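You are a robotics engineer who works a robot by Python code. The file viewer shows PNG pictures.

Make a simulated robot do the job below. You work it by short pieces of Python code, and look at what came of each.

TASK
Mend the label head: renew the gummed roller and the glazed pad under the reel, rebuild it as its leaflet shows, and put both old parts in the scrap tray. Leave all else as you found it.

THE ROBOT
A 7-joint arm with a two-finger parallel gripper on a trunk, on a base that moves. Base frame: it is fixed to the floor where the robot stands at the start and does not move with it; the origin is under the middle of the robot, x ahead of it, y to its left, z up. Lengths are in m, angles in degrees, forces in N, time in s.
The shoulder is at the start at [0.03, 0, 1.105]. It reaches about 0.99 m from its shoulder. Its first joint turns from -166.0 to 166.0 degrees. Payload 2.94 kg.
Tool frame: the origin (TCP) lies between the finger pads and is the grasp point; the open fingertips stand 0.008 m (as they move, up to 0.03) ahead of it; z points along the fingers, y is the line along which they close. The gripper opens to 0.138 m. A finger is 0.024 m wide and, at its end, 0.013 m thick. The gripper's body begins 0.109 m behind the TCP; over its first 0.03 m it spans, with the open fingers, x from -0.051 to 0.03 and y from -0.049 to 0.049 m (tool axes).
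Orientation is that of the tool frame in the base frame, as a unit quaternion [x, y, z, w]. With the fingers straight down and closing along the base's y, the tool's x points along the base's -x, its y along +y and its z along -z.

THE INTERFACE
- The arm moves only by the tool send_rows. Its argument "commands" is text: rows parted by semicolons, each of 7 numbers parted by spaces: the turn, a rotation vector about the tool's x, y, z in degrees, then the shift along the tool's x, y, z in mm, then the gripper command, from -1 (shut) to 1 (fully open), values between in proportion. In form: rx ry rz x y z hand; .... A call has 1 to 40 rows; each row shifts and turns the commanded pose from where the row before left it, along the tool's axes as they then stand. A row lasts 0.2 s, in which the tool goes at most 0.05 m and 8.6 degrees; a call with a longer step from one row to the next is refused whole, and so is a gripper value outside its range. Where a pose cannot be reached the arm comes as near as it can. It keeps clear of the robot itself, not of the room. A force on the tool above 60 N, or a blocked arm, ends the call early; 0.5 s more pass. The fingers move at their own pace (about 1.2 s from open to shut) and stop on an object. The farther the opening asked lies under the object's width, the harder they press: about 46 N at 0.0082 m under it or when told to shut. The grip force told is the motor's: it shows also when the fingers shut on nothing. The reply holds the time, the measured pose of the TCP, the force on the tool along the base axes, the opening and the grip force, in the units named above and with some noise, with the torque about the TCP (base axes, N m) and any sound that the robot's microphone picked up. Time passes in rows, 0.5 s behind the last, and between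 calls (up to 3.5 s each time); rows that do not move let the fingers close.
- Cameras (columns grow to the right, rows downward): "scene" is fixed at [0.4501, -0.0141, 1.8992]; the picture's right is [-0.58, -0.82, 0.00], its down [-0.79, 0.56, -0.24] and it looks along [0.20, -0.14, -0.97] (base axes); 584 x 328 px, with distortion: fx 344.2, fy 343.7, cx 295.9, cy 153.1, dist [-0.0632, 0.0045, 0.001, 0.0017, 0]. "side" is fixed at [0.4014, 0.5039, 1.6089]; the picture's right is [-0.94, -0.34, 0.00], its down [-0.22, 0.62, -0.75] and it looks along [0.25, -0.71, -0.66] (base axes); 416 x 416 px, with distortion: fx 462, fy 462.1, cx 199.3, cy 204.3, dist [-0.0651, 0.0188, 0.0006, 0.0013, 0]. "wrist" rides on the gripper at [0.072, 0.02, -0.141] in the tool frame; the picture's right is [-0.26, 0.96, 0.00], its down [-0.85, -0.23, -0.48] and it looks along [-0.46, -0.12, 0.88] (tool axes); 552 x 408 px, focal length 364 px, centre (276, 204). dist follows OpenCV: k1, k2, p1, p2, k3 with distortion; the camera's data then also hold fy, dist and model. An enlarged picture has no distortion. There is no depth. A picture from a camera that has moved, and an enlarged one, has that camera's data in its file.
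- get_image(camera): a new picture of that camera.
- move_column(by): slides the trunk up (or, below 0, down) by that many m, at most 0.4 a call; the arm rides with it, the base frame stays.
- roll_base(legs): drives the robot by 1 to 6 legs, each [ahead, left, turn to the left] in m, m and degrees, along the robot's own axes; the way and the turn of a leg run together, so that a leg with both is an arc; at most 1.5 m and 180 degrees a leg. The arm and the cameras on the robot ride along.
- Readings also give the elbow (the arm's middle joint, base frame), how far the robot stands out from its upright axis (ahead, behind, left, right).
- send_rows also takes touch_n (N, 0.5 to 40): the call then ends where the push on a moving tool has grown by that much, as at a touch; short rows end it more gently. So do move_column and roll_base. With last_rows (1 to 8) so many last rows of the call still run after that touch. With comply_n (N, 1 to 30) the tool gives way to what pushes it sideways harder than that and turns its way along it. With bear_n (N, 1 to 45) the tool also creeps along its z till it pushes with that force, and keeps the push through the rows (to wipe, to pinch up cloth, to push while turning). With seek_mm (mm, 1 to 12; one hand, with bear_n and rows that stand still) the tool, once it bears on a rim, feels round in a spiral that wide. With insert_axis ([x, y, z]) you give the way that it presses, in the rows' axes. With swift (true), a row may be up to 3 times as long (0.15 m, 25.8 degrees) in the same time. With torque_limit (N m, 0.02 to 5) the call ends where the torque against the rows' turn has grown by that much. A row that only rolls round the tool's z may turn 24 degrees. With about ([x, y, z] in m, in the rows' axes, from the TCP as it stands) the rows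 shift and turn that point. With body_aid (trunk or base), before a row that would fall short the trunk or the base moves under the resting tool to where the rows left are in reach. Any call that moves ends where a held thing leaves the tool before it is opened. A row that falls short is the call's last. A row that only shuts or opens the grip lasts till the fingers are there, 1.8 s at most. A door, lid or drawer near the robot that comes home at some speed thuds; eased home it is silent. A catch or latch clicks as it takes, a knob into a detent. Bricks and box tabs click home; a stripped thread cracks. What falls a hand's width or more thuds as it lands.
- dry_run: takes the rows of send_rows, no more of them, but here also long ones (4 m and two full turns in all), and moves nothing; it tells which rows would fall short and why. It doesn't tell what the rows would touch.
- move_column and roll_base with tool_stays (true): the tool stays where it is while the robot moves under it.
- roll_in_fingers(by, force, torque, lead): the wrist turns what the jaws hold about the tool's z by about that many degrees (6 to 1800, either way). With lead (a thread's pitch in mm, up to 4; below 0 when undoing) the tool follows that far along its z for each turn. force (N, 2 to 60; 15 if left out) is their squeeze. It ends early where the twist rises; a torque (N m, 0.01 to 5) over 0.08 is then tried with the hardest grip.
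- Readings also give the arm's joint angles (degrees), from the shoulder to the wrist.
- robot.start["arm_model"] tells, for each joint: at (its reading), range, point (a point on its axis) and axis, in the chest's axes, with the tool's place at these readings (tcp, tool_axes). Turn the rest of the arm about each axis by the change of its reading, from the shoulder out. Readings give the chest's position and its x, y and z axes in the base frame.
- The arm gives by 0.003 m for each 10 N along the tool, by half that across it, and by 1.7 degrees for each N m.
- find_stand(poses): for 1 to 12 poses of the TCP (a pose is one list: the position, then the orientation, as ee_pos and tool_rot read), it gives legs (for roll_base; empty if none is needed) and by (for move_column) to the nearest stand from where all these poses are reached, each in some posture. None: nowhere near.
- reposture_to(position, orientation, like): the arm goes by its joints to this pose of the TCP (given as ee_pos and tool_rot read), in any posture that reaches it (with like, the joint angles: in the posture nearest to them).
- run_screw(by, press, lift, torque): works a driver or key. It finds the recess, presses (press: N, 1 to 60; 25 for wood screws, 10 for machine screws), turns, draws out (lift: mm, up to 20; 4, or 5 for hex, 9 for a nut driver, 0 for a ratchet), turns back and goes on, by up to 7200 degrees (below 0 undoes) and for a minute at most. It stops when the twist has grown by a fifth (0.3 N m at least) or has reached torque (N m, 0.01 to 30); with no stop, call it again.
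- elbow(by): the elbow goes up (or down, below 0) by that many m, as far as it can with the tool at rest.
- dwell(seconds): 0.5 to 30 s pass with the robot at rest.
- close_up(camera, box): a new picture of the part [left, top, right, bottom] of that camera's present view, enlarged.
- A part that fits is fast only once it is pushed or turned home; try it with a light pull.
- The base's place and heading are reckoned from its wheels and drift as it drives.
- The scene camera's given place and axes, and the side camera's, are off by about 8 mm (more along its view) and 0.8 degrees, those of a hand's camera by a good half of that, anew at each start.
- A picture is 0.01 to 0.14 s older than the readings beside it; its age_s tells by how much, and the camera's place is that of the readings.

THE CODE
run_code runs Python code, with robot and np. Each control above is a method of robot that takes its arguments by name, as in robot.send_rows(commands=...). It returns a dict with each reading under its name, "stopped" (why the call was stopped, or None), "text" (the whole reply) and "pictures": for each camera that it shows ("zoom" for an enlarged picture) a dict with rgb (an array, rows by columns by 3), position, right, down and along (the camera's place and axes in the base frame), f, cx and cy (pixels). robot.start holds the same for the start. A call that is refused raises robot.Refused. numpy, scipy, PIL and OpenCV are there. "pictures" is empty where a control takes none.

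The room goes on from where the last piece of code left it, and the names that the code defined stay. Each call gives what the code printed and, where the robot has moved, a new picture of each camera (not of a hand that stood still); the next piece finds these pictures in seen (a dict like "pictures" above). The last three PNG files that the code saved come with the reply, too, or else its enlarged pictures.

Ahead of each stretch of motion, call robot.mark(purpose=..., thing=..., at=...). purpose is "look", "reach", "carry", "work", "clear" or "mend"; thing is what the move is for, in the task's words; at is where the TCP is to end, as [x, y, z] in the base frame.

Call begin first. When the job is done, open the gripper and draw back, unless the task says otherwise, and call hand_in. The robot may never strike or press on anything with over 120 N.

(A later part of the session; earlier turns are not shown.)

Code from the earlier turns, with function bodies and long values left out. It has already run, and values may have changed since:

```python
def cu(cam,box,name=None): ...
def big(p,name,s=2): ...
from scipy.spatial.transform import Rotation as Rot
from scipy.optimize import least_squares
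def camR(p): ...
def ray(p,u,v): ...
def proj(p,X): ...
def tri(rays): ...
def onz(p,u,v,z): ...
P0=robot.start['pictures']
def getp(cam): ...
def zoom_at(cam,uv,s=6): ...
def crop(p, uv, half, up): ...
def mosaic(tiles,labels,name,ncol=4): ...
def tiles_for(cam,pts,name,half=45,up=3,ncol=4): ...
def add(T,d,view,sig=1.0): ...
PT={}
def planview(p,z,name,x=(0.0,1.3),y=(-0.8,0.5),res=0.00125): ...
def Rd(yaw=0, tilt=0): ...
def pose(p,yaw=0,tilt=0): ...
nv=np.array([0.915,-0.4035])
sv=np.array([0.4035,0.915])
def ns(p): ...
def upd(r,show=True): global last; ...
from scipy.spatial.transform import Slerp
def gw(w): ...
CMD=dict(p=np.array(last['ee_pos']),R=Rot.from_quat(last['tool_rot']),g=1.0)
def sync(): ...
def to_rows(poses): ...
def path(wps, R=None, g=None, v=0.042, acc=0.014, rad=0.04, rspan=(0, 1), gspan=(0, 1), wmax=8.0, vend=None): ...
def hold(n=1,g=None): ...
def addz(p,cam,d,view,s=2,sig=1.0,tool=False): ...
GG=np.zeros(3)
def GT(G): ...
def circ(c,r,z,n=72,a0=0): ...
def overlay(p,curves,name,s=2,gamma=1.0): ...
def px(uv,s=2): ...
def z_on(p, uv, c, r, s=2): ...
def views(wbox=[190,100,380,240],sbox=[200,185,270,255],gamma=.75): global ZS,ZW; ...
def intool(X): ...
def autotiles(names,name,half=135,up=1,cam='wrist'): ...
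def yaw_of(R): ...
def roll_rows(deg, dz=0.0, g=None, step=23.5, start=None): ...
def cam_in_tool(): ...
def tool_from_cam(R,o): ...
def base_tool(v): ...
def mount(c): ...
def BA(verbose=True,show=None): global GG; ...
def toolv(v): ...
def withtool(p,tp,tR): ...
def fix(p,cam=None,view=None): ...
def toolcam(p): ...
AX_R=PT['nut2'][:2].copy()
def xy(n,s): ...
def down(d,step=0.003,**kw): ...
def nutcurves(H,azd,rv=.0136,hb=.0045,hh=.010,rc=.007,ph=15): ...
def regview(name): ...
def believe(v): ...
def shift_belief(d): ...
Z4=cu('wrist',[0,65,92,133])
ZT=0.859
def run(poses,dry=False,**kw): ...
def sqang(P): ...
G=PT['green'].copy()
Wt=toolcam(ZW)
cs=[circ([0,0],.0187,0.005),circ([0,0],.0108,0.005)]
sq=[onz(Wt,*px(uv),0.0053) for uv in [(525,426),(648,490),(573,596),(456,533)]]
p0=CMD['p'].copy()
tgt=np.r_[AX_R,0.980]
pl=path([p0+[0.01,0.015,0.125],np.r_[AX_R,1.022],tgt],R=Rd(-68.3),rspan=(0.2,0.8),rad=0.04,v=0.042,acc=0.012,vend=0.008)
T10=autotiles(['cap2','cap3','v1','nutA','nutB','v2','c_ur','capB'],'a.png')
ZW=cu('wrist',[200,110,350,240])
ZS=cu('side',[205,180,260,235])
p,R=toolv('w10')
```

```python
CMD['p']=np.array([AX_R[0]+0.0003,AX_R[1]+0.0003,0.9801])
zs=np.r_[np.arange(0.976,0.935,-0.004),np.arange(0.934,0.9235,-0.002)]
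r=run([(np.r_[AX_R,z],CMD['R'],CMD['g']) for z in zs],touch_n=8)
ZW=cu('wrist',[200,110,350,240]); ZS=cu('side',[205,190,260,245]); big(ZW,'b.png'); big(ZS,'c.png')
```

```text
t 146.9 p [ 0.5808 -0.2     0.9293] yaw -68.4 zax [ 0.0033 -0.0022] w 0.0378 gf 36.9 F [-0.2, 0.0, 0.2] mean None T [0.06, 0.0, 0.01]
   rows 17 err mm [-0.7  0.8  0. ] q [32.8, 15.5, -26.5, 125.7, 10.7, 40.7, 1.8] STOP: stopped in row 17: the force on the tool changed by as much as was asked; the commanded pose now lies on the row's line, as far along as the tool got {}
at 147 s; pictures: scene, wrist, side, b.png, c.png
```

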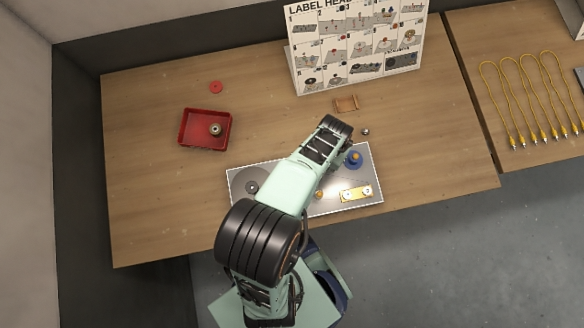

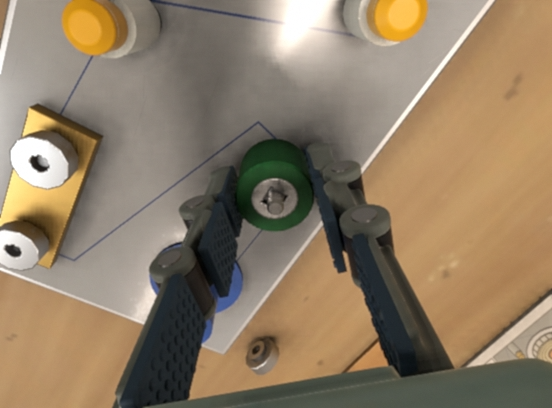

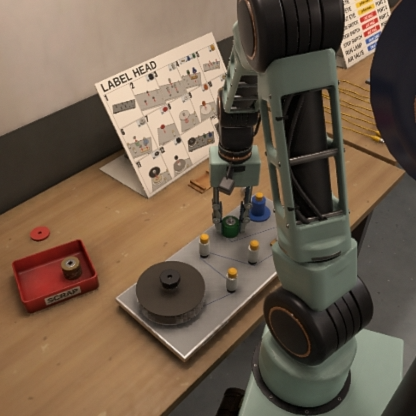

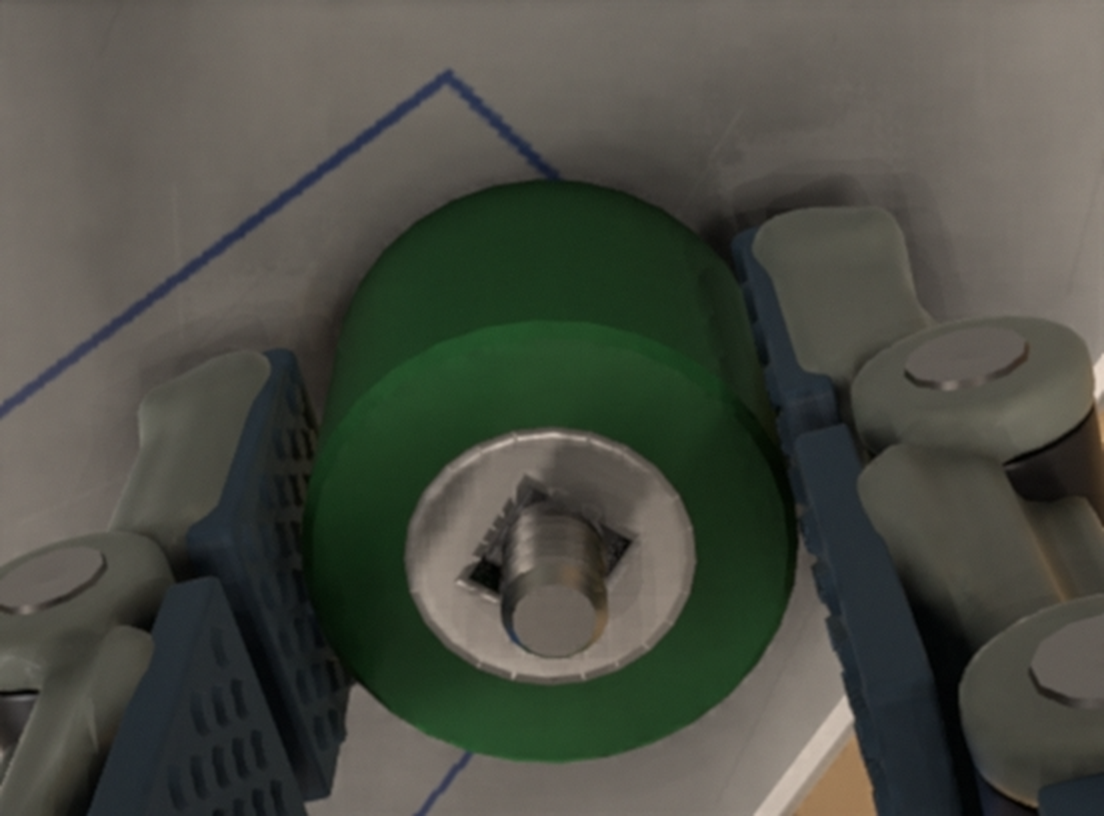

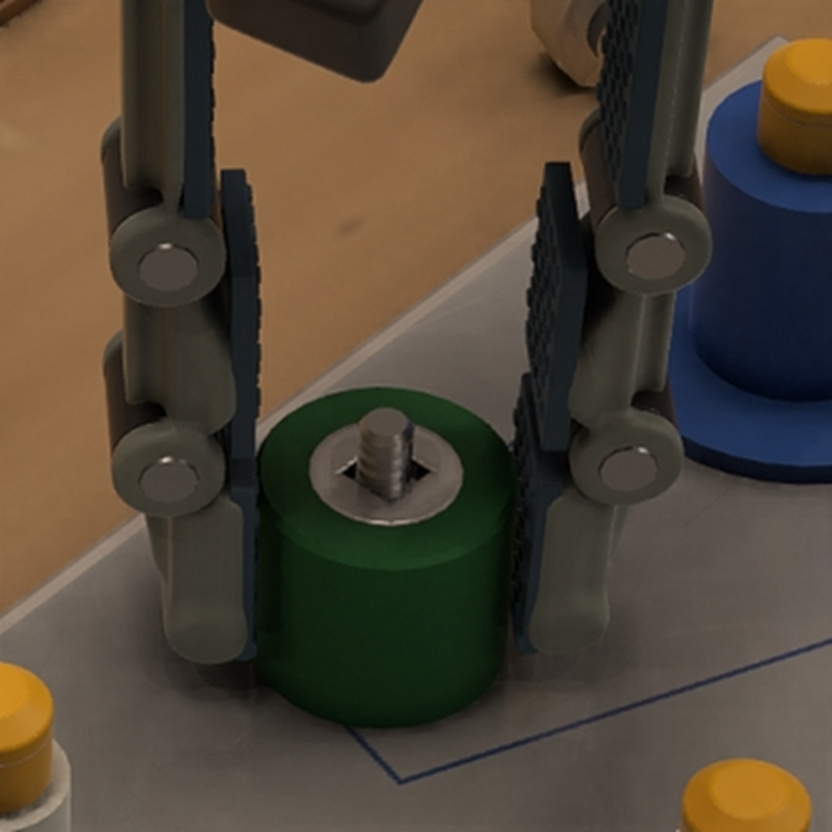

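```python
Z4f=fix(Z4,'wrist','w7')
near=[(338,160),(254,144),(168,182),(165,265),(228,385),(342,494),None,None,(625,522),(622,440)]
far={3:(50,358),4:(120,476),5:(234,580),6:(354,642),7:(458,648),2:(50,272)}
def nutV(x,i,face,sgn):
    azd,ph,rv,hb,hh=x[:5]; Hh=PT['nutH']+x[5:8]
    a=np.array([np.cos(azd),np.sin(azd),0]); b=np.array([-a[1],a[0],0]); t=ph+sgn*i*np.pi/6
    return Hh+a*(hb+face*hh)+rv*(np.cos(t)*b+np.sin(t)*np.array([0,0,1.]))
best=None
for sgn in (1,-1):
  for ph in np.radians(np.arange(15,360,60)):
    def f(x):
        r=[]
        for i,uv in enumerate(near):
            if uv: r+=list(proj(Z4f,nutV(x,i,0,sgn))-px(uv))
        for i,uv in far.items(): r+=list(proj(Z4f,nutV(x,i,1,sgn))-px(uv))
        r+=list(proj(Z4f,PT['nutH']+x[5:8])-px((452,321)))
        return np.r_[r,x[5:8]/0.0003]
    s=least_squares(f,[np.radians(-48),ph,.0138,.0048,.010,0,0,0],x_scale=[.01,.01]+[.0003]*6)
    if best is None or s.cost<best.cost: best=s
x=best.x; print(best.cost,np.degrees(x[:2]),x[2:]*1000,PT['nutH'])
NUT_AZ=np.degrees(x[0])
Z5=cu('wrist',[215,320,307,388]); overlay(fix(Z5,'wrist'),nutcurves(PT['nutH'],NUT_AZ,x[2],x[3],x[4],.008),'a.png',gamma=.7)
```

```text
73.46473414892998 [-48.4233  38.0828] [-13.8948   3.9847   9.6519   0.074    0.0454  -0.0029] [ 0.5856 -0.3684  0.8725]
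at 147 s; pictures: a.png
```

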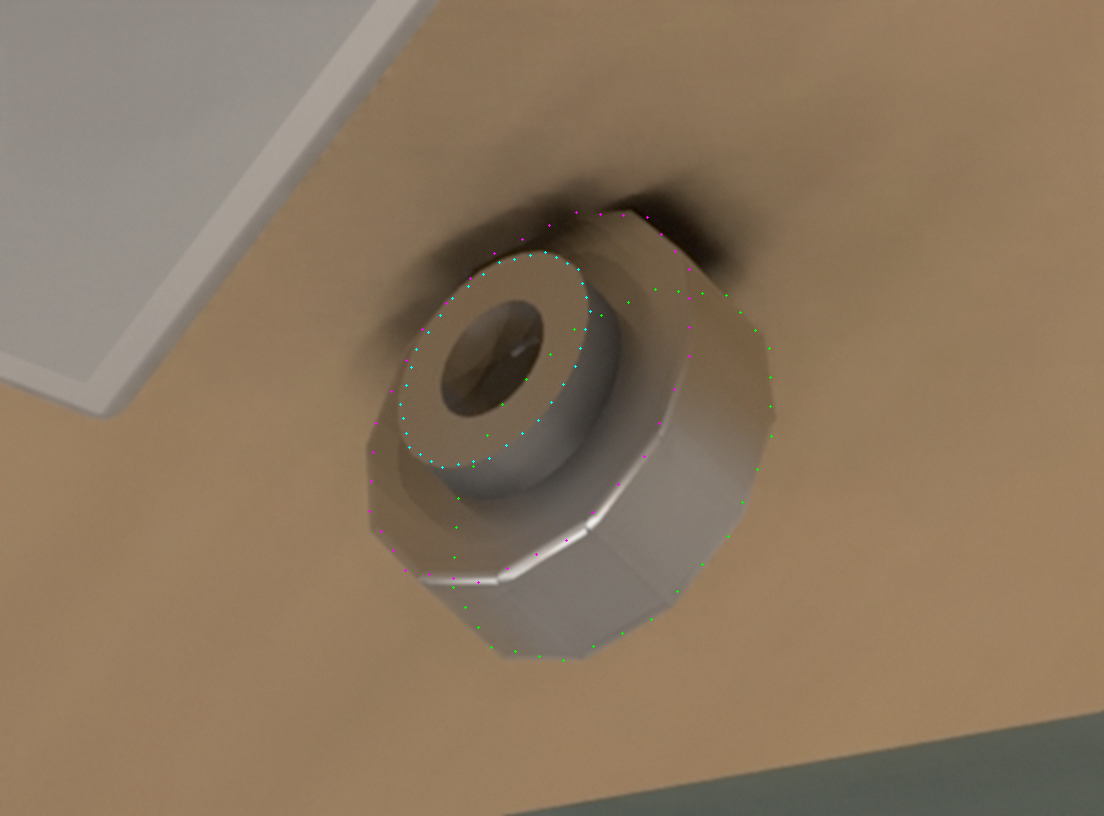

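```python
# camera housing corners in the tool frame, from the first side picture
g0=dict(P0['side']); g0.pop('dist'); sc=416/142.0
print('zoom scale assumed',sc)
Sf0=fix(P0['side'],'side'); p0,R0=toolv('w0'); Rg,tg=GT(GG); p0=Rg@p0+tg; R0=Rg@R0
for uv in [(695,240),(800,160),(750,97),(635,170),(460,328),(228,288)]:
    u=335+(uv[0]-416)/(2*2.93); v=170+(uv[1]-416)/(2*2.93)
    o,d=ray(Sf0,u,v); o=R0.T@(o-p0); d=R0.T@d
    print(uv,[((o+d*(yy-o[1])/d[1])*1000).round(0) for yy in (0.005,0.02,0.04)])
a=np.array([np.cos(np.radians(NUT_AZ)),np.sin(np.radians(NUT_AZ)),0]); NC=PT['nutH']+0.009*a
NIT=np.array([0.001,0,0.029-0.006])   # nut centre in the tool frame
Rp=Rd(NUT_AZ,-26); Rq=Rd(NUT_AZ,50)
Pp=NC-Rp.apply(NIT); NS=np.r_[xy(0.69,-0.26),ZT+0.012]; Pq=NS-Rq.apply(NIT)
print(NC,Pp,Pq,Rp.as_matrix()[:,2])
sv_=dict(CMD)
poses=[(CMD['p']+[0,0,0.07],CMD['R'],0),(Pp+[0,0,0.1],Rp,0),(Pp,Rp,0),(Pp+[0,0,0.07],Rp,0),((Pp+Pq)/2+[0,0,0.09],Rd(NUT_AZ,12),0),(Pq+[0,0,0.05],Rq,0),(Pq,Rq,0)]
r=run(poses,dry=True)
```

```text
zoom scale assumed 2.9295774647887325
(695, 240) [array([  79.,    5., -127.]), array([  78.,   20., -136.]), array([  76.,   40., -148.])]
(800, 160) [array([  97.,    5., -154.]), array([  96.,   20., -162.]), array([  93.,   40., -173.])]
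(750, 97) [array([  82.,    5., -168.]), array([  81.,   20., -176.]), array([  79.,   40., -187.])]
(635, 170) [array([  61.,    5., -143.]), array([  60.,   20., -152.]), array([  59.,   40., -163.])]
(460, 328) [array([ 29.,   5., -88.]), array([ 29.,  20., -98.]), array([  28.,   40., -111.])]
(228, 288) [array([-32.,   5., -87.]), array([-31.,  20., -97.]), array([ -29.,   40., -110.])]
[ 0.5915 -0.3751  0.8725] [ 0.5988 -0.3834  0.8927] [ 0.5152 -0.5036  0.8866] [-0.2909  0.3279 -0.8988]
every row is in reach
at 147 s; pictures: scene, wrist, side
```

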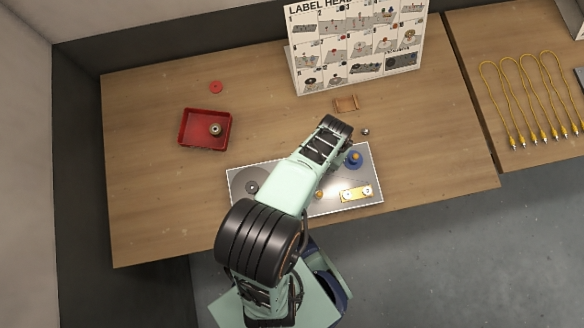

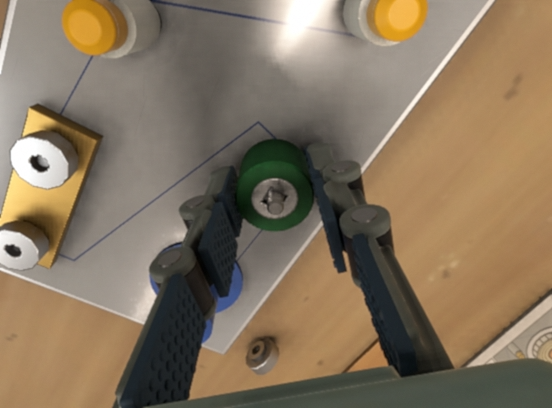

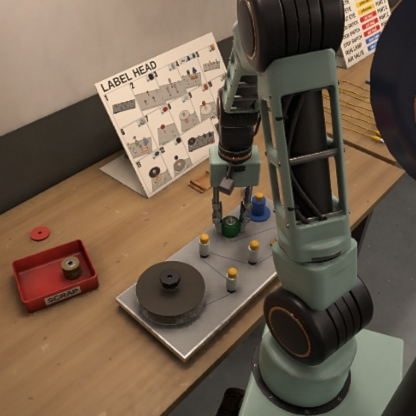

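```python
p0=CMD['p'].copy()
robot.mark(purpose='clear',thing='new roller',at=list(p0+[0,0,0.07]))
r=run(hold(1,gw(0.050)))
tgt=Pp+[0,0,0.04]
pl=path([p0+[0,0,0.085],np.r_[Pp[:2],1.005],tgt],R=Rp,g=gw(0.046),rspan=(0.25,0.85),gspan=(0.3,0.8),rad=0.04,v=0.036,acc=0.012,vend=0.008)
robot.mark(purpose='mend',thing="roller's nut",at=list(tgt))
r=run(pl+[pl[-1]]*2)
WP=robot.get_image(camera='wrist')['pictures']['wrist']
ZW=cu('wrist',[190,110,360,260]); ZS=cu('side',[205,165,280,245])
overlay(fix(ZW,'wrist'),nutcurves(PT['nutH'],NUT_AZ,.0139,.004,.010,.008,8),'a.png',gamma=.7); overlay(fix(ZS,'side'),[circ(AX_R,.0108,0.9229)],'b.png',gamma=.8)
```

```text
t 147.4 p [ 0.5807 -0.2     0.9293] yaw -68.4 zax [ 0.0033 -0.0022] w 0.0501 gf 0.0 F [0.2, 0.0, 0.3] mean [0.0, 0.09, 0.06] T [0.02, -0.01, -0.01]
   rows 1 err mm [-0.8  0.8  0. ] q [32.9, 15.5, -26.5, 125.7, 10.7, 40.7, 1.8]  {}
t 150.3 p [ 0.5981 -0.3837  0.9336] yaw -48.7 zax [-0.2917  0.3291] w 0.0467 gf 0.1 F [0.1, 0.4, -0.2] mean [-0.1, 0.08, -0.03] T [-0.02, 0.02, 0.0]
   rows 14 err mm [-0.7 -0.3  0.9] q [52.6, 58.2, -22.5, 55.2, 10.0, 93.9, -21.9]  {}
at 150 s; pictures: scene, wrist, side, a.png, b.png
```

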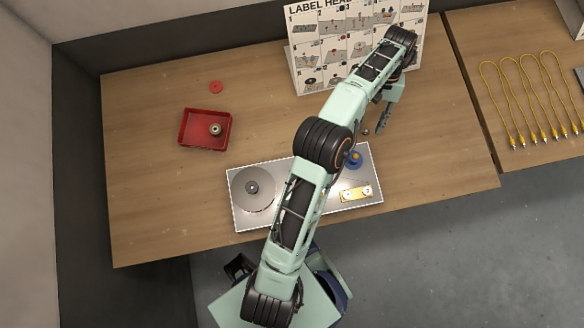

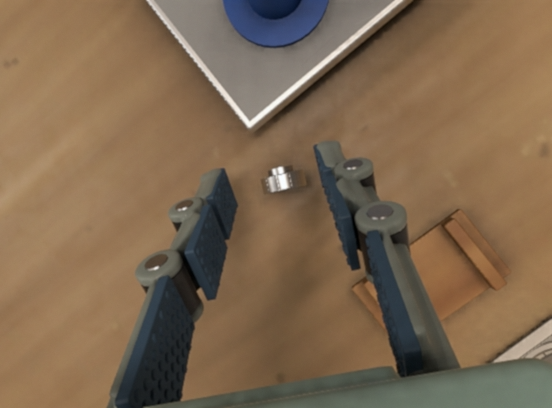

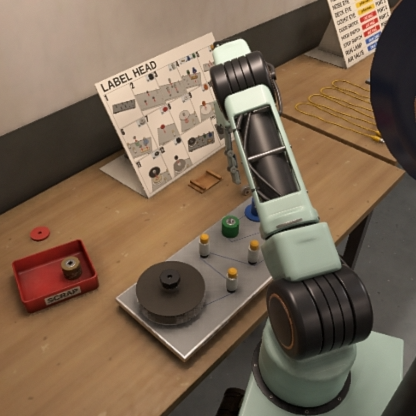

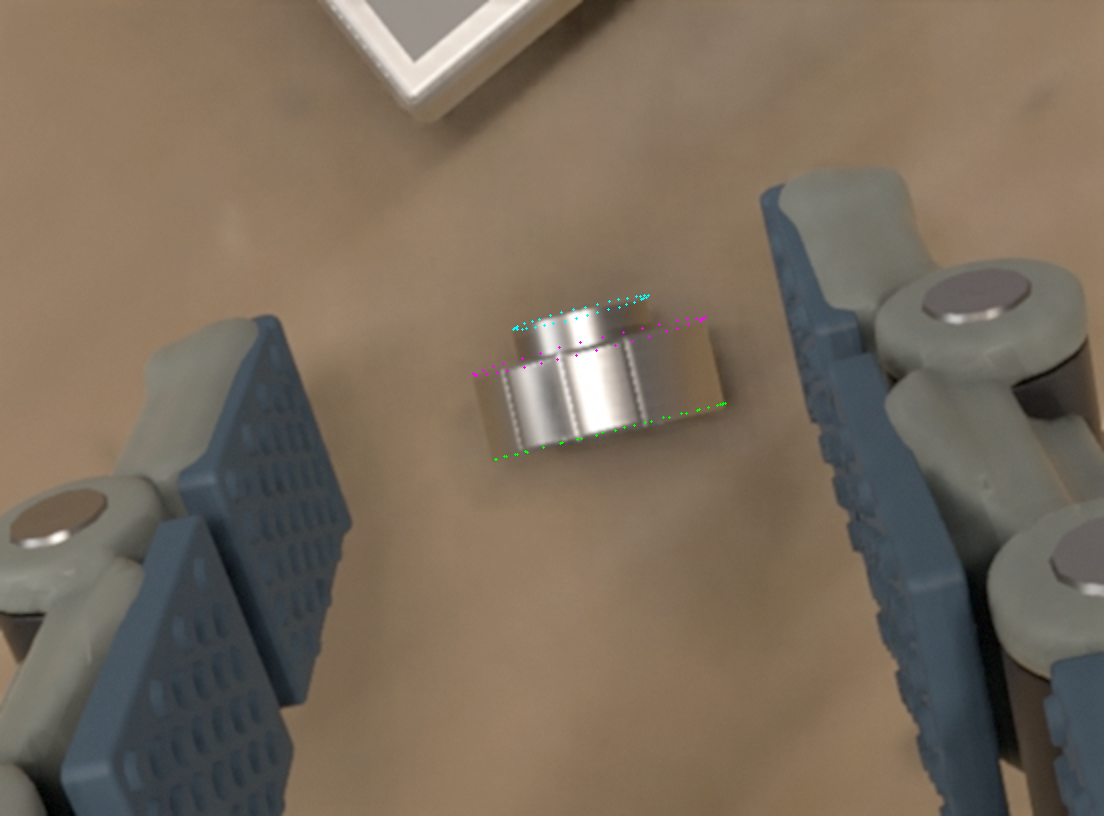

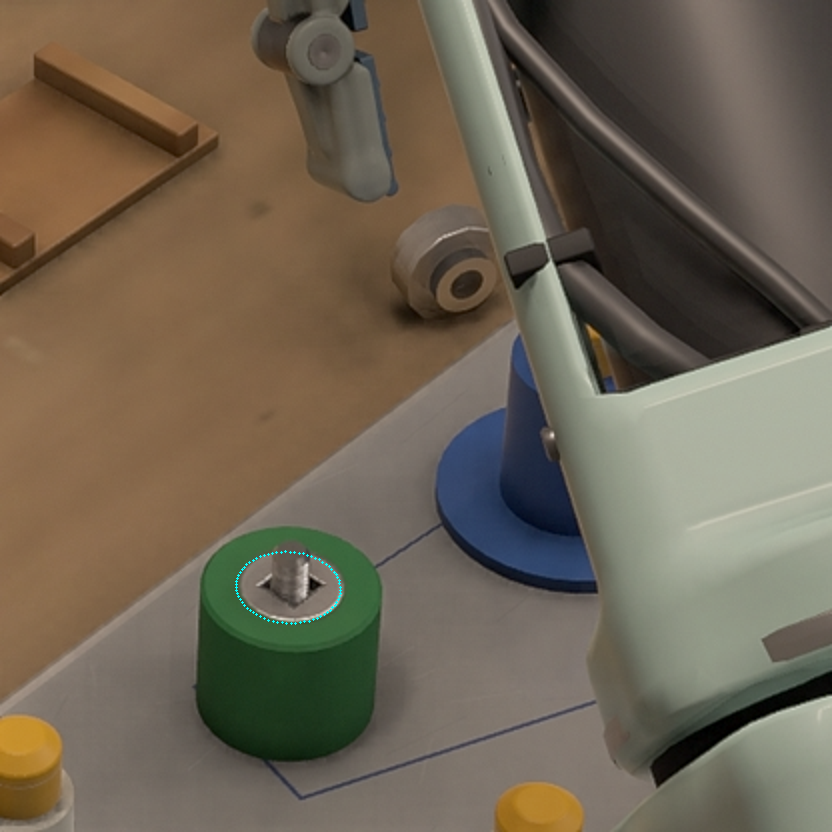

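```python
shift_belief([-0.0005,-0.0003,0.0006])
robot.mark(purpose='mend',thing="roller's nut",at=list(Pp))
zs=[0.035,0.030,0.025,0.020,0.015,0.010,0.006,0.003,0.001,0]
r=run([(Pp+[0,0,z],Rp,gw(0.040)) for z in zs],touch_n=4)
if not r['stopped']:
    r=run(hold(1,gw(0.019)))
ZW=cu('wrist',[200,120,350,230]); Wt=toolcam(ZW); big(ZW,'a.png'); print((proj(Wt,NIT)+.5)*2)
```

```text
t 152.6 p [ 0.5981 -0.3843  0.8943] yaw -48.7 zax [-0.2917  0.3291] w 0.0397 gf 0.0 F [0.4, 0.2, 0.4] mean None T [0.03, -0.04, -0.01]
   rows 10 err mm [-0.7 -0.9  1.6] q [52.7, 61.2, -21.8, 56.2, 10.5, 89.9, -21.5]  {}
t 153.7 p [ 0.598  -0.3843  0.8942] yaw -48.7 zax [-0.2917  0.3291] w 0.0259 gf 27.3 F [-0.6, 0.8, 1.0] mean [-0.02, -0.07, 0.31] T [0.03, 0.02, -0.04]
   rows 1 err mm [-0.8 -0.9  1.5] q [52.7, 61.2, -21.8, 56.3, 10.5, 89.9, -21.5]  {}
[543.5908 448.0842]
at 154 s; pictures: scene, wrist, side, a.png
```

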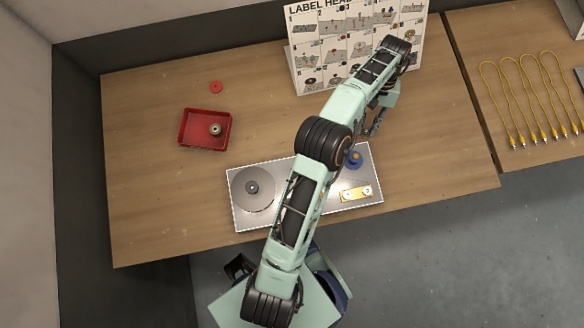

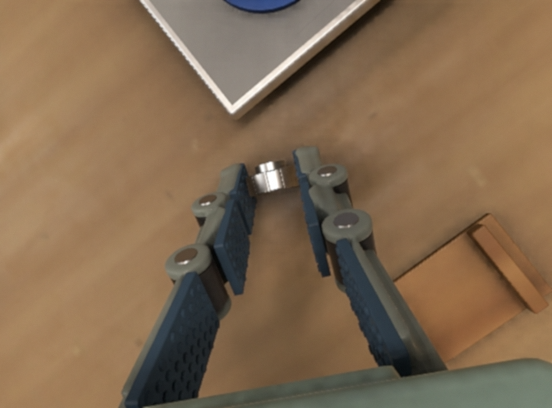

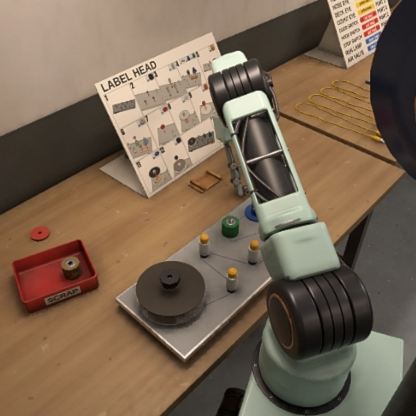

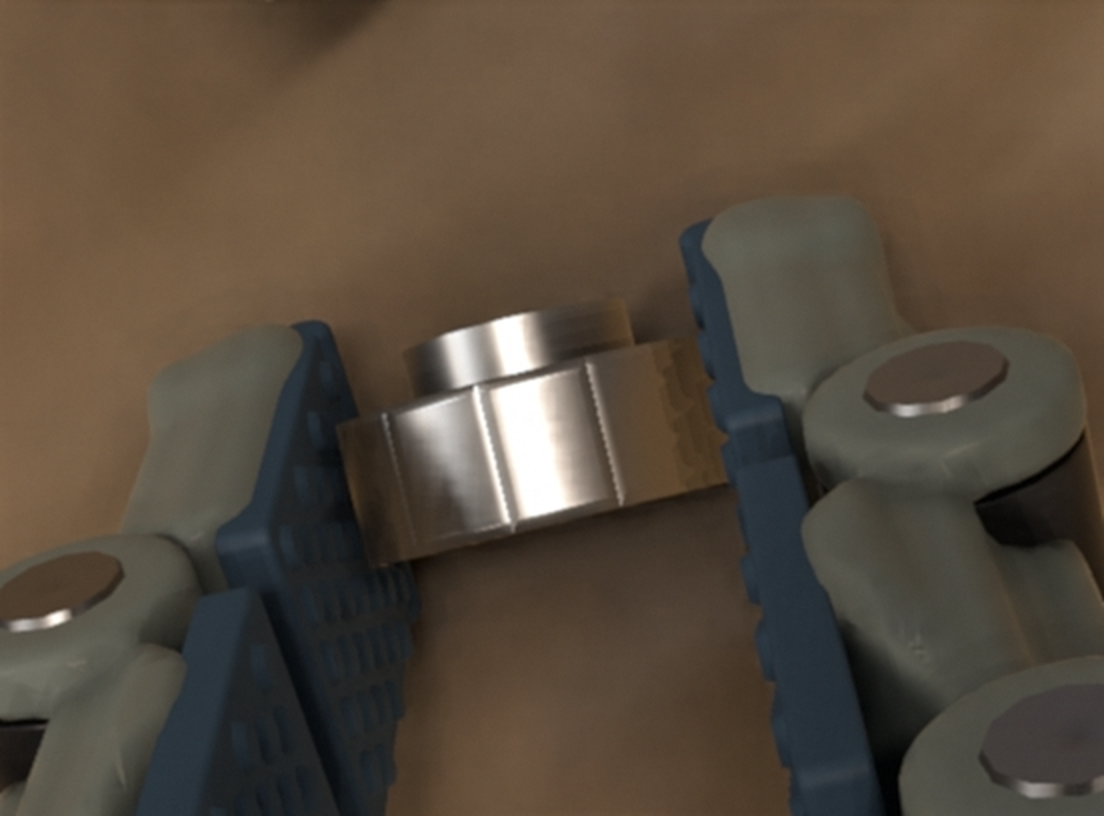

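```python
def tool_pts(w):
    P=[]
    for sy in (-1,1):
        for x in (-.012,.012):
            P+=[(x,sy*w/2,.029),(x,sy*(w/2+.013),.029),(x*1.15,sy*(w/2+.024),-.008),(x*1.15,sy*(w/2+.025),-.047)]
        for z in (-.109,-.14,-.18):
            for x in (-.055,.032): P.append((x,sy*.05,z))
        P+=[(-.075,sy*.03,-.14),(-.075,sy*.03,-.19)]
    for y in (0.0,0.045): P+=[(.08,y,-.127),(.1,y,-.152),(.06,y,-.14),(.085,y,-.18)]
    for z in (-.2,-.272):
        for t in np.arange(0,6.28,.785): P.append((.07*np.cos(t),.07*np.sin(t),z))
    return np.array(P)
CYL=[(PT['capB'][:2],.016,.948),(PT['capB'][:2],.031,.895)]+[(PT[k][:2],.011,.948) for k in('cap1','cap2','cap3')]+[(PT[k][:2],.014,.912) for k in('nutA','nutB')]
EXTRA=[(AX_R,.019,.938),(PT['knob'][:2],.066,.925),(PT['knob'][:2],.02,.955)]
def clearance(poses,w=None,skip=0):
    out=[]
    for p,R,g in poses:
        X=p+R.apply(tool_pts((g+1)*.0691 if w is None else w))[skip:]; n=X[:,:2]@nv; s=X[:,:2]@sv
        dt=(X[:,2]-ZT).min()
        dp=np.linalg.norm(np.maximum(0,np.c_[np.abs(n-.563)-.095,np.abs(s-.119)-.219,X[:,2]-.89]),axis=1).min()
        dc=min(np.linalg.norm(np.maximum(0,np.c_[np.linalg.norm(X[:,:2]-c,axis=1)-r,X[:,2]-h]),axis=1).min() for c,r,h in CYL+EXTRA)
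        out.append((dt,dp,dc))
    return (np.array(out)*1000).round().astype(int).T
Rq=Rd(NUT_AZ,54); Pq=NS-Rq.apply(NIT)
p0=CMD['p'].copy(); tgt=Pq+[0,0,0.012]
pl=path([p0+[0,0,0.055],np.r_[Pq[:2],0.95],tgt],R=Rq,rspan=(0.25,0.9),rad=0.035,v=0.022,acc=0.007,vend=0.006,wmax=6.5)
print(clearance(pl,0.026)); r=run(pl,dry=True)
```

```text
[[  7  19  30  41  50  56  58  59  60  60  59  59  59  59  58  54  46  37  25  16  12]
 [ 21  21  23  31  40  43  47  50  56  64  74  85  96 103 110 107  84  58  47  41  39]
 [ 60  60  60  63  67  73  80  87  96 106 116 117 110 106 103 102  86  72  68  66  64]]
every row is in reach
at 154 s; pictures: scene, wrist, side
```

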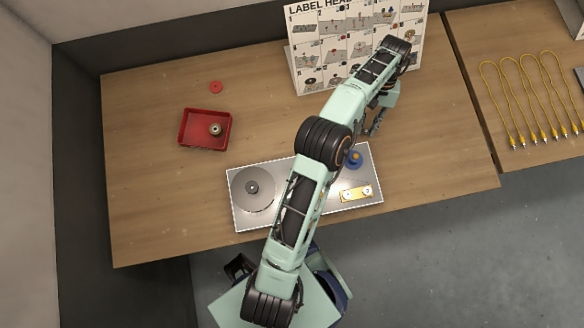

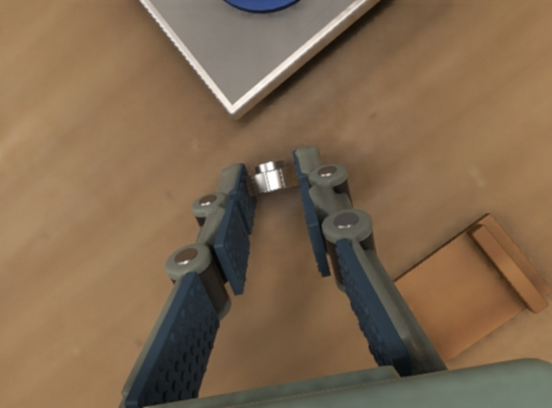

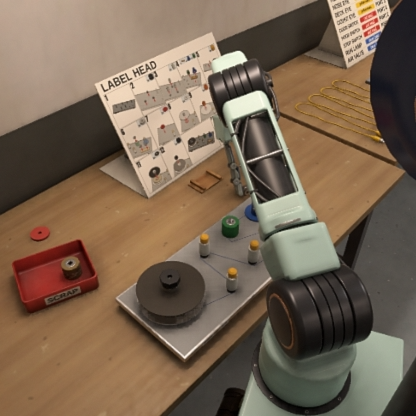

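```python
robot.mark(purpose='mend',thing="roller's nut",at=list(Pq))
r=run(pl)
ZW=cu('wrist',[200,120,350,230]); big(ZW,'a.png')
```

```text
t 158.5 p [ 0.5143 -0.5026  0.8973] yaw -48.4 zax [ 0.5362 -0.607 ] w 0.0259 gf 27.3 F [0.3, 0.1, -0.5] mean None T [0.01, -0.01, -0.02]
   rows 21 err mm [-0.2  0.2 -0. ] q [111.7, 44.2, 25.4, 112.4, 118.3, 24.5, -163.9]  {}
at 159 s; pictures: scene, wrist, side, a.png
```

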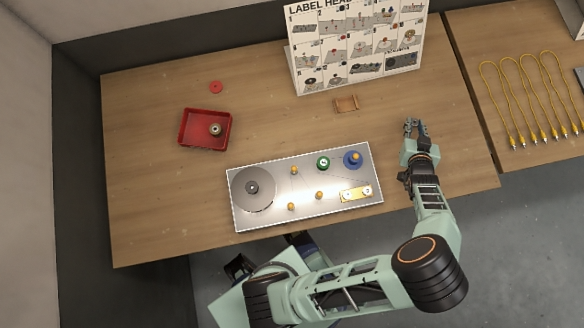

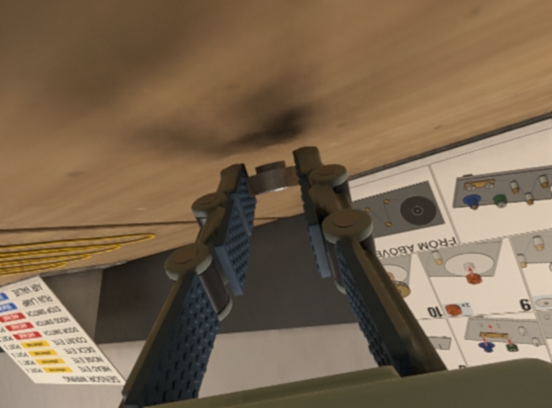

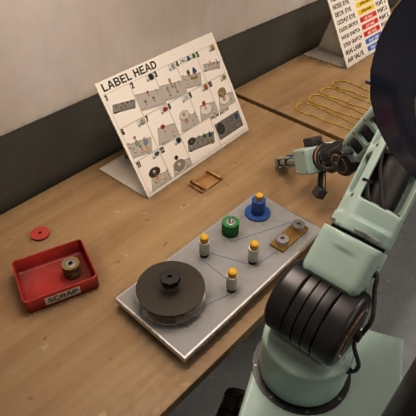

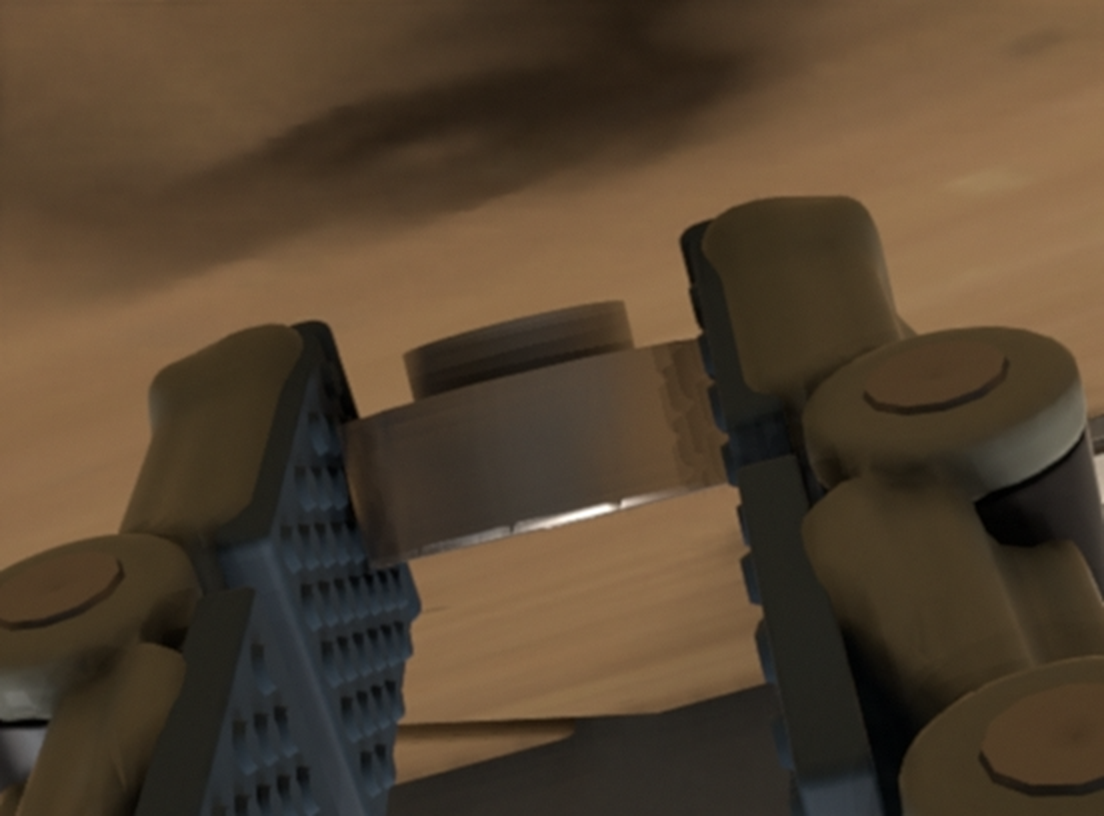

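```python
r=down(0.017,step=0.0017,touch_n=2.5)
if r['stopped']:
    r=run(hold(1,gw(0.042)))
ZW=cu('wrist',[200,120,350,230]); big(ZW,'a.png'); ZC=cu('scene',[390,110,440,140]); big(ZC,'b.png')
```

```text
t 160.9 p [ 0.5143 -0.5025  0.8875] yaw -48.2 zax [ 0.5379 -0.6052] w 0.0259 gf 27.5 F [0.5, 0.5, 0.9] mean None T [-0.03, -0.03, -0.03]
   rows 11 err mm [-0.2  0.3  0. ] q [105.3, 43.9, 17.6, 112.1, 118.5, 29.1, -161.1] STOP: stopped in row 9: the force on the tool changed by as much as was asked; the commanded pose now lies on the row's line, as far along as the tool got {}
t 161.4 p [ 0.5144 -0.5025  0.8878] yaw -48.2 zax [ 0.5381 -0.6068] w 0.042 gf 0.1 F [-0.7, -0.8, 0.6] mean [-0.15, -0.01, 0.21] T [0.01, -0.01, -0.01]
   rows 1 err mm [-0.1  0.3  0.3] q [105.4, 43.9, 17.6, 112.1, 118.5, 29.1, -161.1]  {}
at 161 s; pictures: scene, wrist, side, a.png, b.png
```

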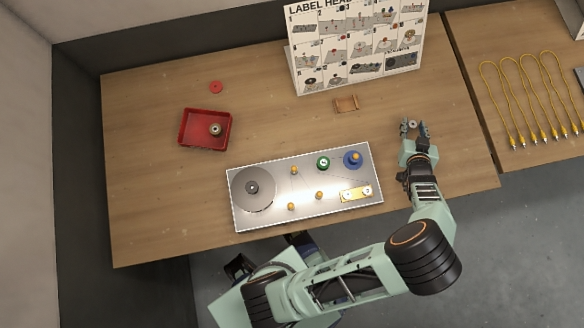

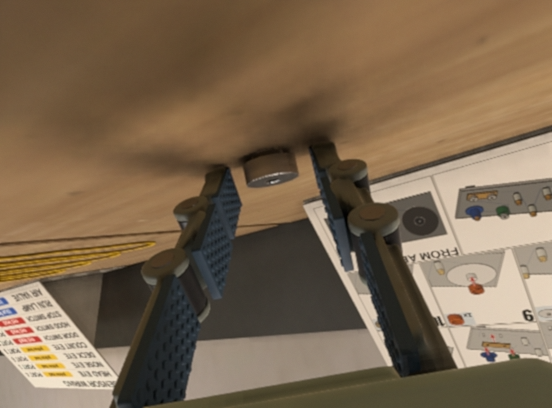

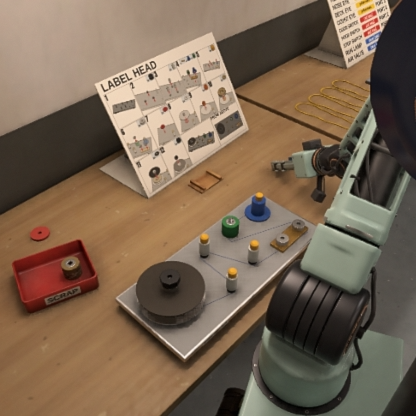

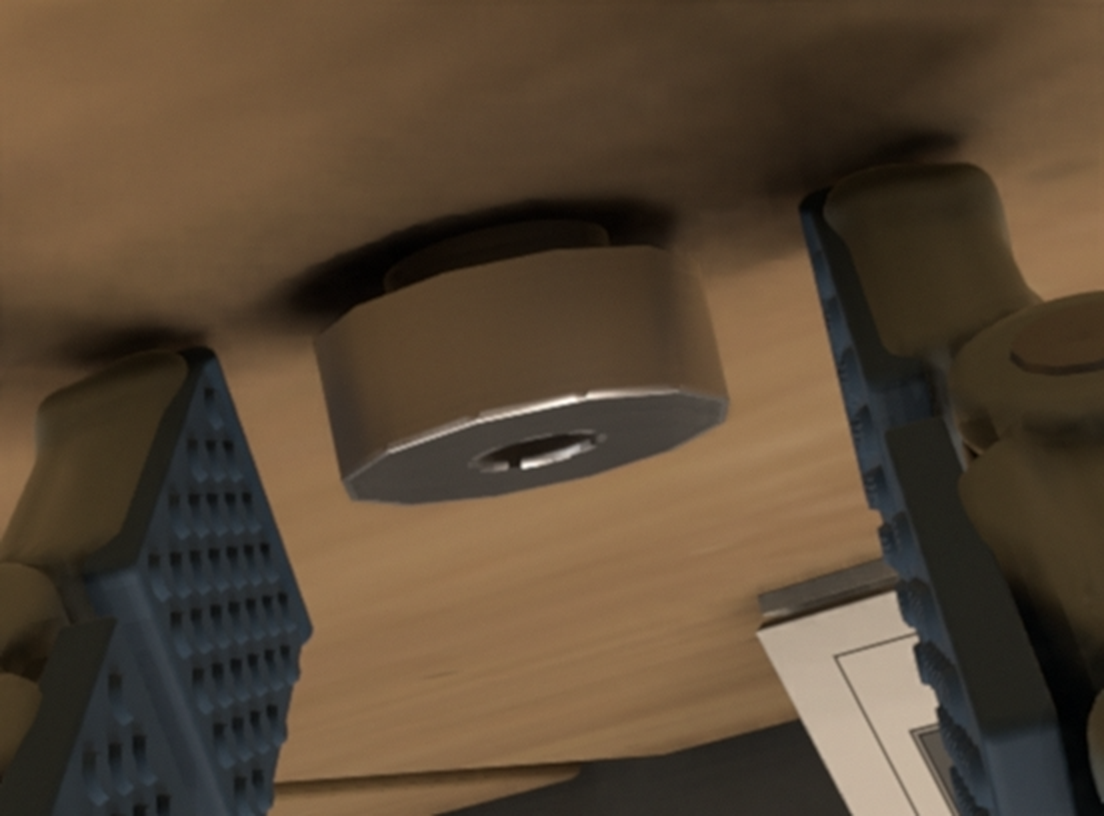

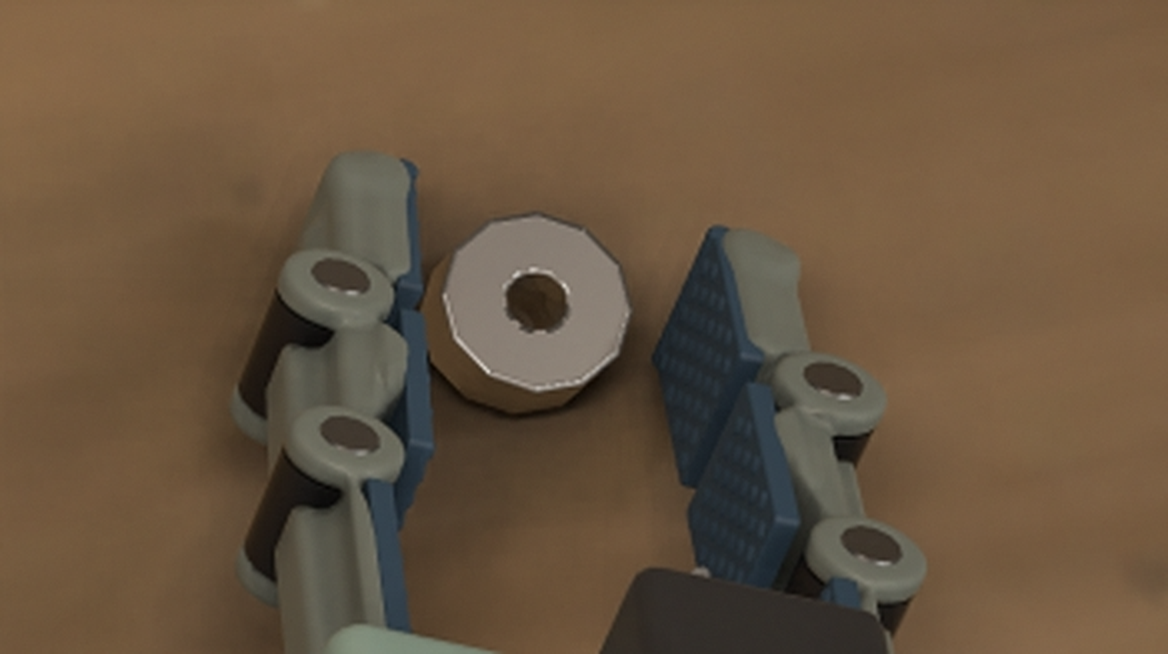

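```python
Wf=fix(ZW,'wrist'); Cf=fix(ZC,'scene')
X,e=tri([ray(Wf,*px((537,452))),ray(Cf,*px((537,301)))]); print(X,e)
ph=[]
for uv in [(537,214),(585,228),(618,265),(631,311),(617,355),(585,384),(540,391),(493,377),(458,340),(444,295),(457,252),(490,223)]:
    d=onz(Cf,*px(uv),X[2])-onz(Cf,*px((537,302)),X[2]); ph.append(np.arctan2(d[1],d[0])*12)
ph=np.degrees(np.angle(np.exp(1j*np.array(ph)).mean()))/12; print('vertex phase',ph,'flats yaw',(ph+15)%30)
NT=X.copy()
```

```text
[ 0.5246 -0.514   0.8745] [np.float64(0.1), np.float64(0.1)]
vertex phase -10.01780772787565 flats yaw 4.982192272124349
at 161 s; pictures: none, as the robot has not moved
```

```python
TIP=np.array([0,0,0.029]); R0=CMD['R']; R1=Rd(-25); t0=CMD['p']+R0.apply(TIP); t1=np.r_[NT[:2],NT[2]-0.0105]
sl=Slerp([0,1],Rot.concatenate([R0,R1])); n=13; pl=[]
for i in range(1,n+1):
    u=i/n; a_=np.clip((u-0.04)/0.80,0,1); a_=a_*a_*(3-2*a_)*0.5+a_*0.5
    R=sl(a_); t=t0+(t1-t0)*u+[0,0,0.016*np.sin(np.pi*u)**0.8 if u<1 else 0]
    pl.append((t-R.apply(TIP),R,gw(0.044)))
print(clearance(pl)); print([round(float(np.degrees((a[1].inv()*b[1]).magnitude())),1) for a,b in zip(pl,pl[1:])])
run(pl,dry=True)
robot.mark(purpose='mend',thing="roller's nut",at=list(pl[-1][0]))
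r=run(pl+[pl[-1]]*2)
ZW=cu('wrist',[200,120,350,230]); Wt=toolcam(ZW); overlay(Wt,[circ([0,0],.0139,.0185,12,15),circ([0,0],.0042,.0185)],'a.png',gamma=.8)
```

```text
[[  6  10  12  14  16  18  18  19  18  17  15  11   5]
 [ 40  53  70  91 110 111 113 114 115 116 116 115 114]
 [ 66  74  85 101 121 137 147 152 153 154 154 154 153]]
[4.2, 5.4, 6.3, 6.8, 7.0, 6.9, 6.5, 5.8, 4.8, 3.2, 0.0, 0.0]
every row is in reach
t 164.5 p [ 0.5243 -0.5143  0.892 ] yaw -24.8 zax [ 0.0011 -0.0043] w 0.0438 gf 0.2 F [-0.2, 0.2, 0.4] mean [-0.38, -0.34, -0.2] T [0.0, 0.01, -0.03]
   rows 15 err mm [-0.3 -0.3 -1. ] q [65.9, 56.0, -21.5, 61.8, 19.5, 65.3, -61.8]  {}
at 165 s; pictures: scene, wrist, side, a.png
```

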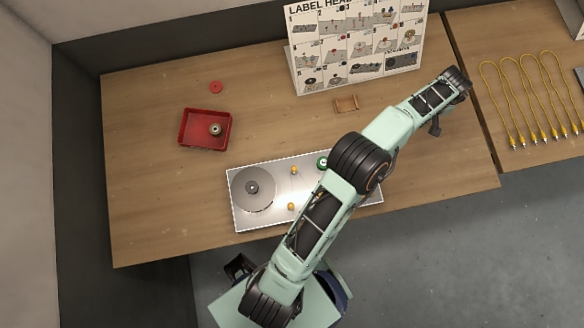

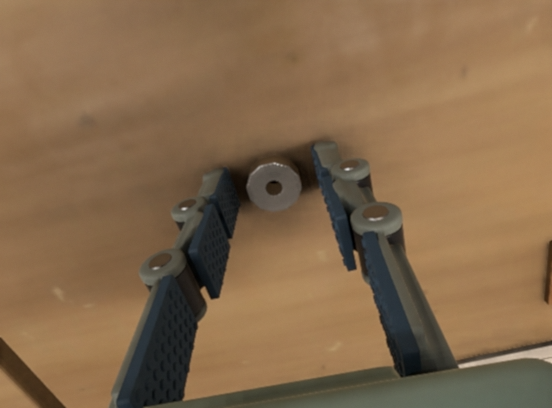

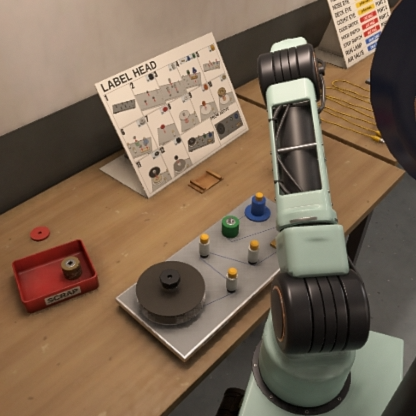

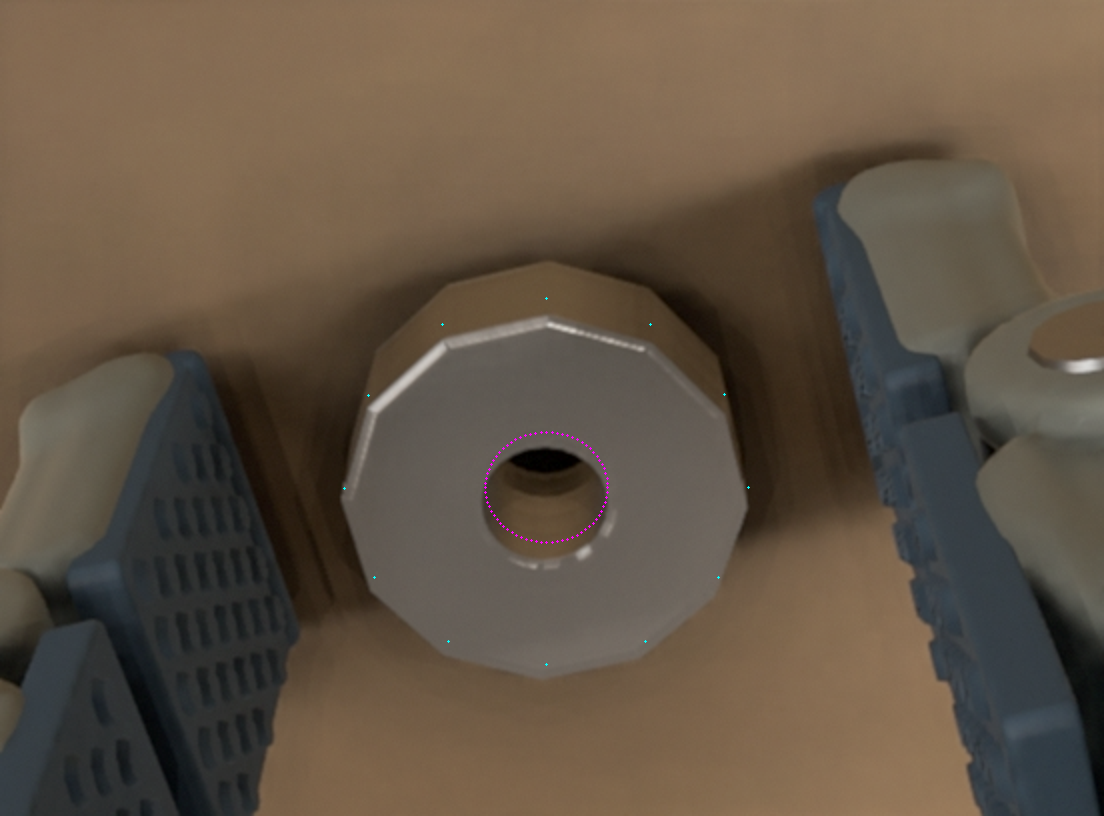

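```python
o=onz(Wt,*px((546,504)),0.0177); print(o*1000)
d=CMD['R'].apply([o[0],o[1],0]); shift_belief([0,0,-0.0008]); p1=CMD['p']+d
robot.mark(purpose='reach',thing="roller's nut",at=list(p1))
r=run([(p1,CMD['R'],gw(0.036)),(p1,CMD['R'],gw(0.018)),(p1,CMD['R'],gw(0.018))])
CMD['p']=np.r_[NT[:2],CMD['p'][2]]
if r['grasp_force']>20:
    p0=CMD['p'].copy(); tgt=np.r_[AX_R,0.9331+0.0145+0.0177+0.006]
    pl=path([p0+[0.003,0.012,0.115],np.r_[AX_R,1.007],tgt],R=Rd(95),rspan=(0.08,0.9),rad=0.04,v=0.04,acc=0.010,vend=0.007,wmax=8.3)
    print(clearance(pl,0.026))
    robot.mark(purpose='carry',thing="roller's nut",at=list(tgt))
    r=run(pl+[pl[-1]]*2)
WP=robot.get_image(camera='wrist')['pictures']['wrist']
T11=autotiles(['cap2','cap3','nutA','nutB','v2','capB','cap1'],'a.png')
ZW=cu('wrist',[200,110,350,240]); ZS=cu('side',[205,185,260,240]); big(ZW,'b.png'); big(ZS,'c.png')
```

```text
[-0.794  -0.2655 17.7   ]
t 165.9 p [ 0.5258 -0.5153  0.8922] yaw -24.8 zax [ 0.0011 -0.0043] w 0.0279 gf 40.1 F [0.5, -0.1, 0.6] mean [0.02, -0.54, 0.35] T [0.02, 0.0, -0.04]
   rows 3 err mm [ 0.6 -0.7 -0. ] q [65.9, 56.2, -21.5, 61.2, 19.5, 65.6, -61.6]  {}
[[ 11  27  50  73  96 113 119 119 119 119 119 119 119 119 119 119 119 113  99  88  83]
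 [123 124 131 135 138 134 121 107  97  90  88  88  88  88  88  88  88  82  68  57  52]
 [161 161 164 170 172 163 142 119  97  76  56  40  31  30  30  30  36  34  20   9   4]]
t 170.6 p [ 0.582  -0.2015  0.97  ] yaw 94.8 zax [-0.0027 -0.0029] w 0.0279 gf 40.2 F [0.1, -0.8, -0.2] mean [0.45, -0.02, -0.2] T [-0.01, 0.04, 0.02]
   rows 23 err mm [ 0.5 -0.7 -1.3] q [58.7, 9.6, 2.4, 122.9, -0.7, 47.4, -150.6]  {}
at 171 s; pictures: scene, wrist, side, a.png, b.png, c.png
```

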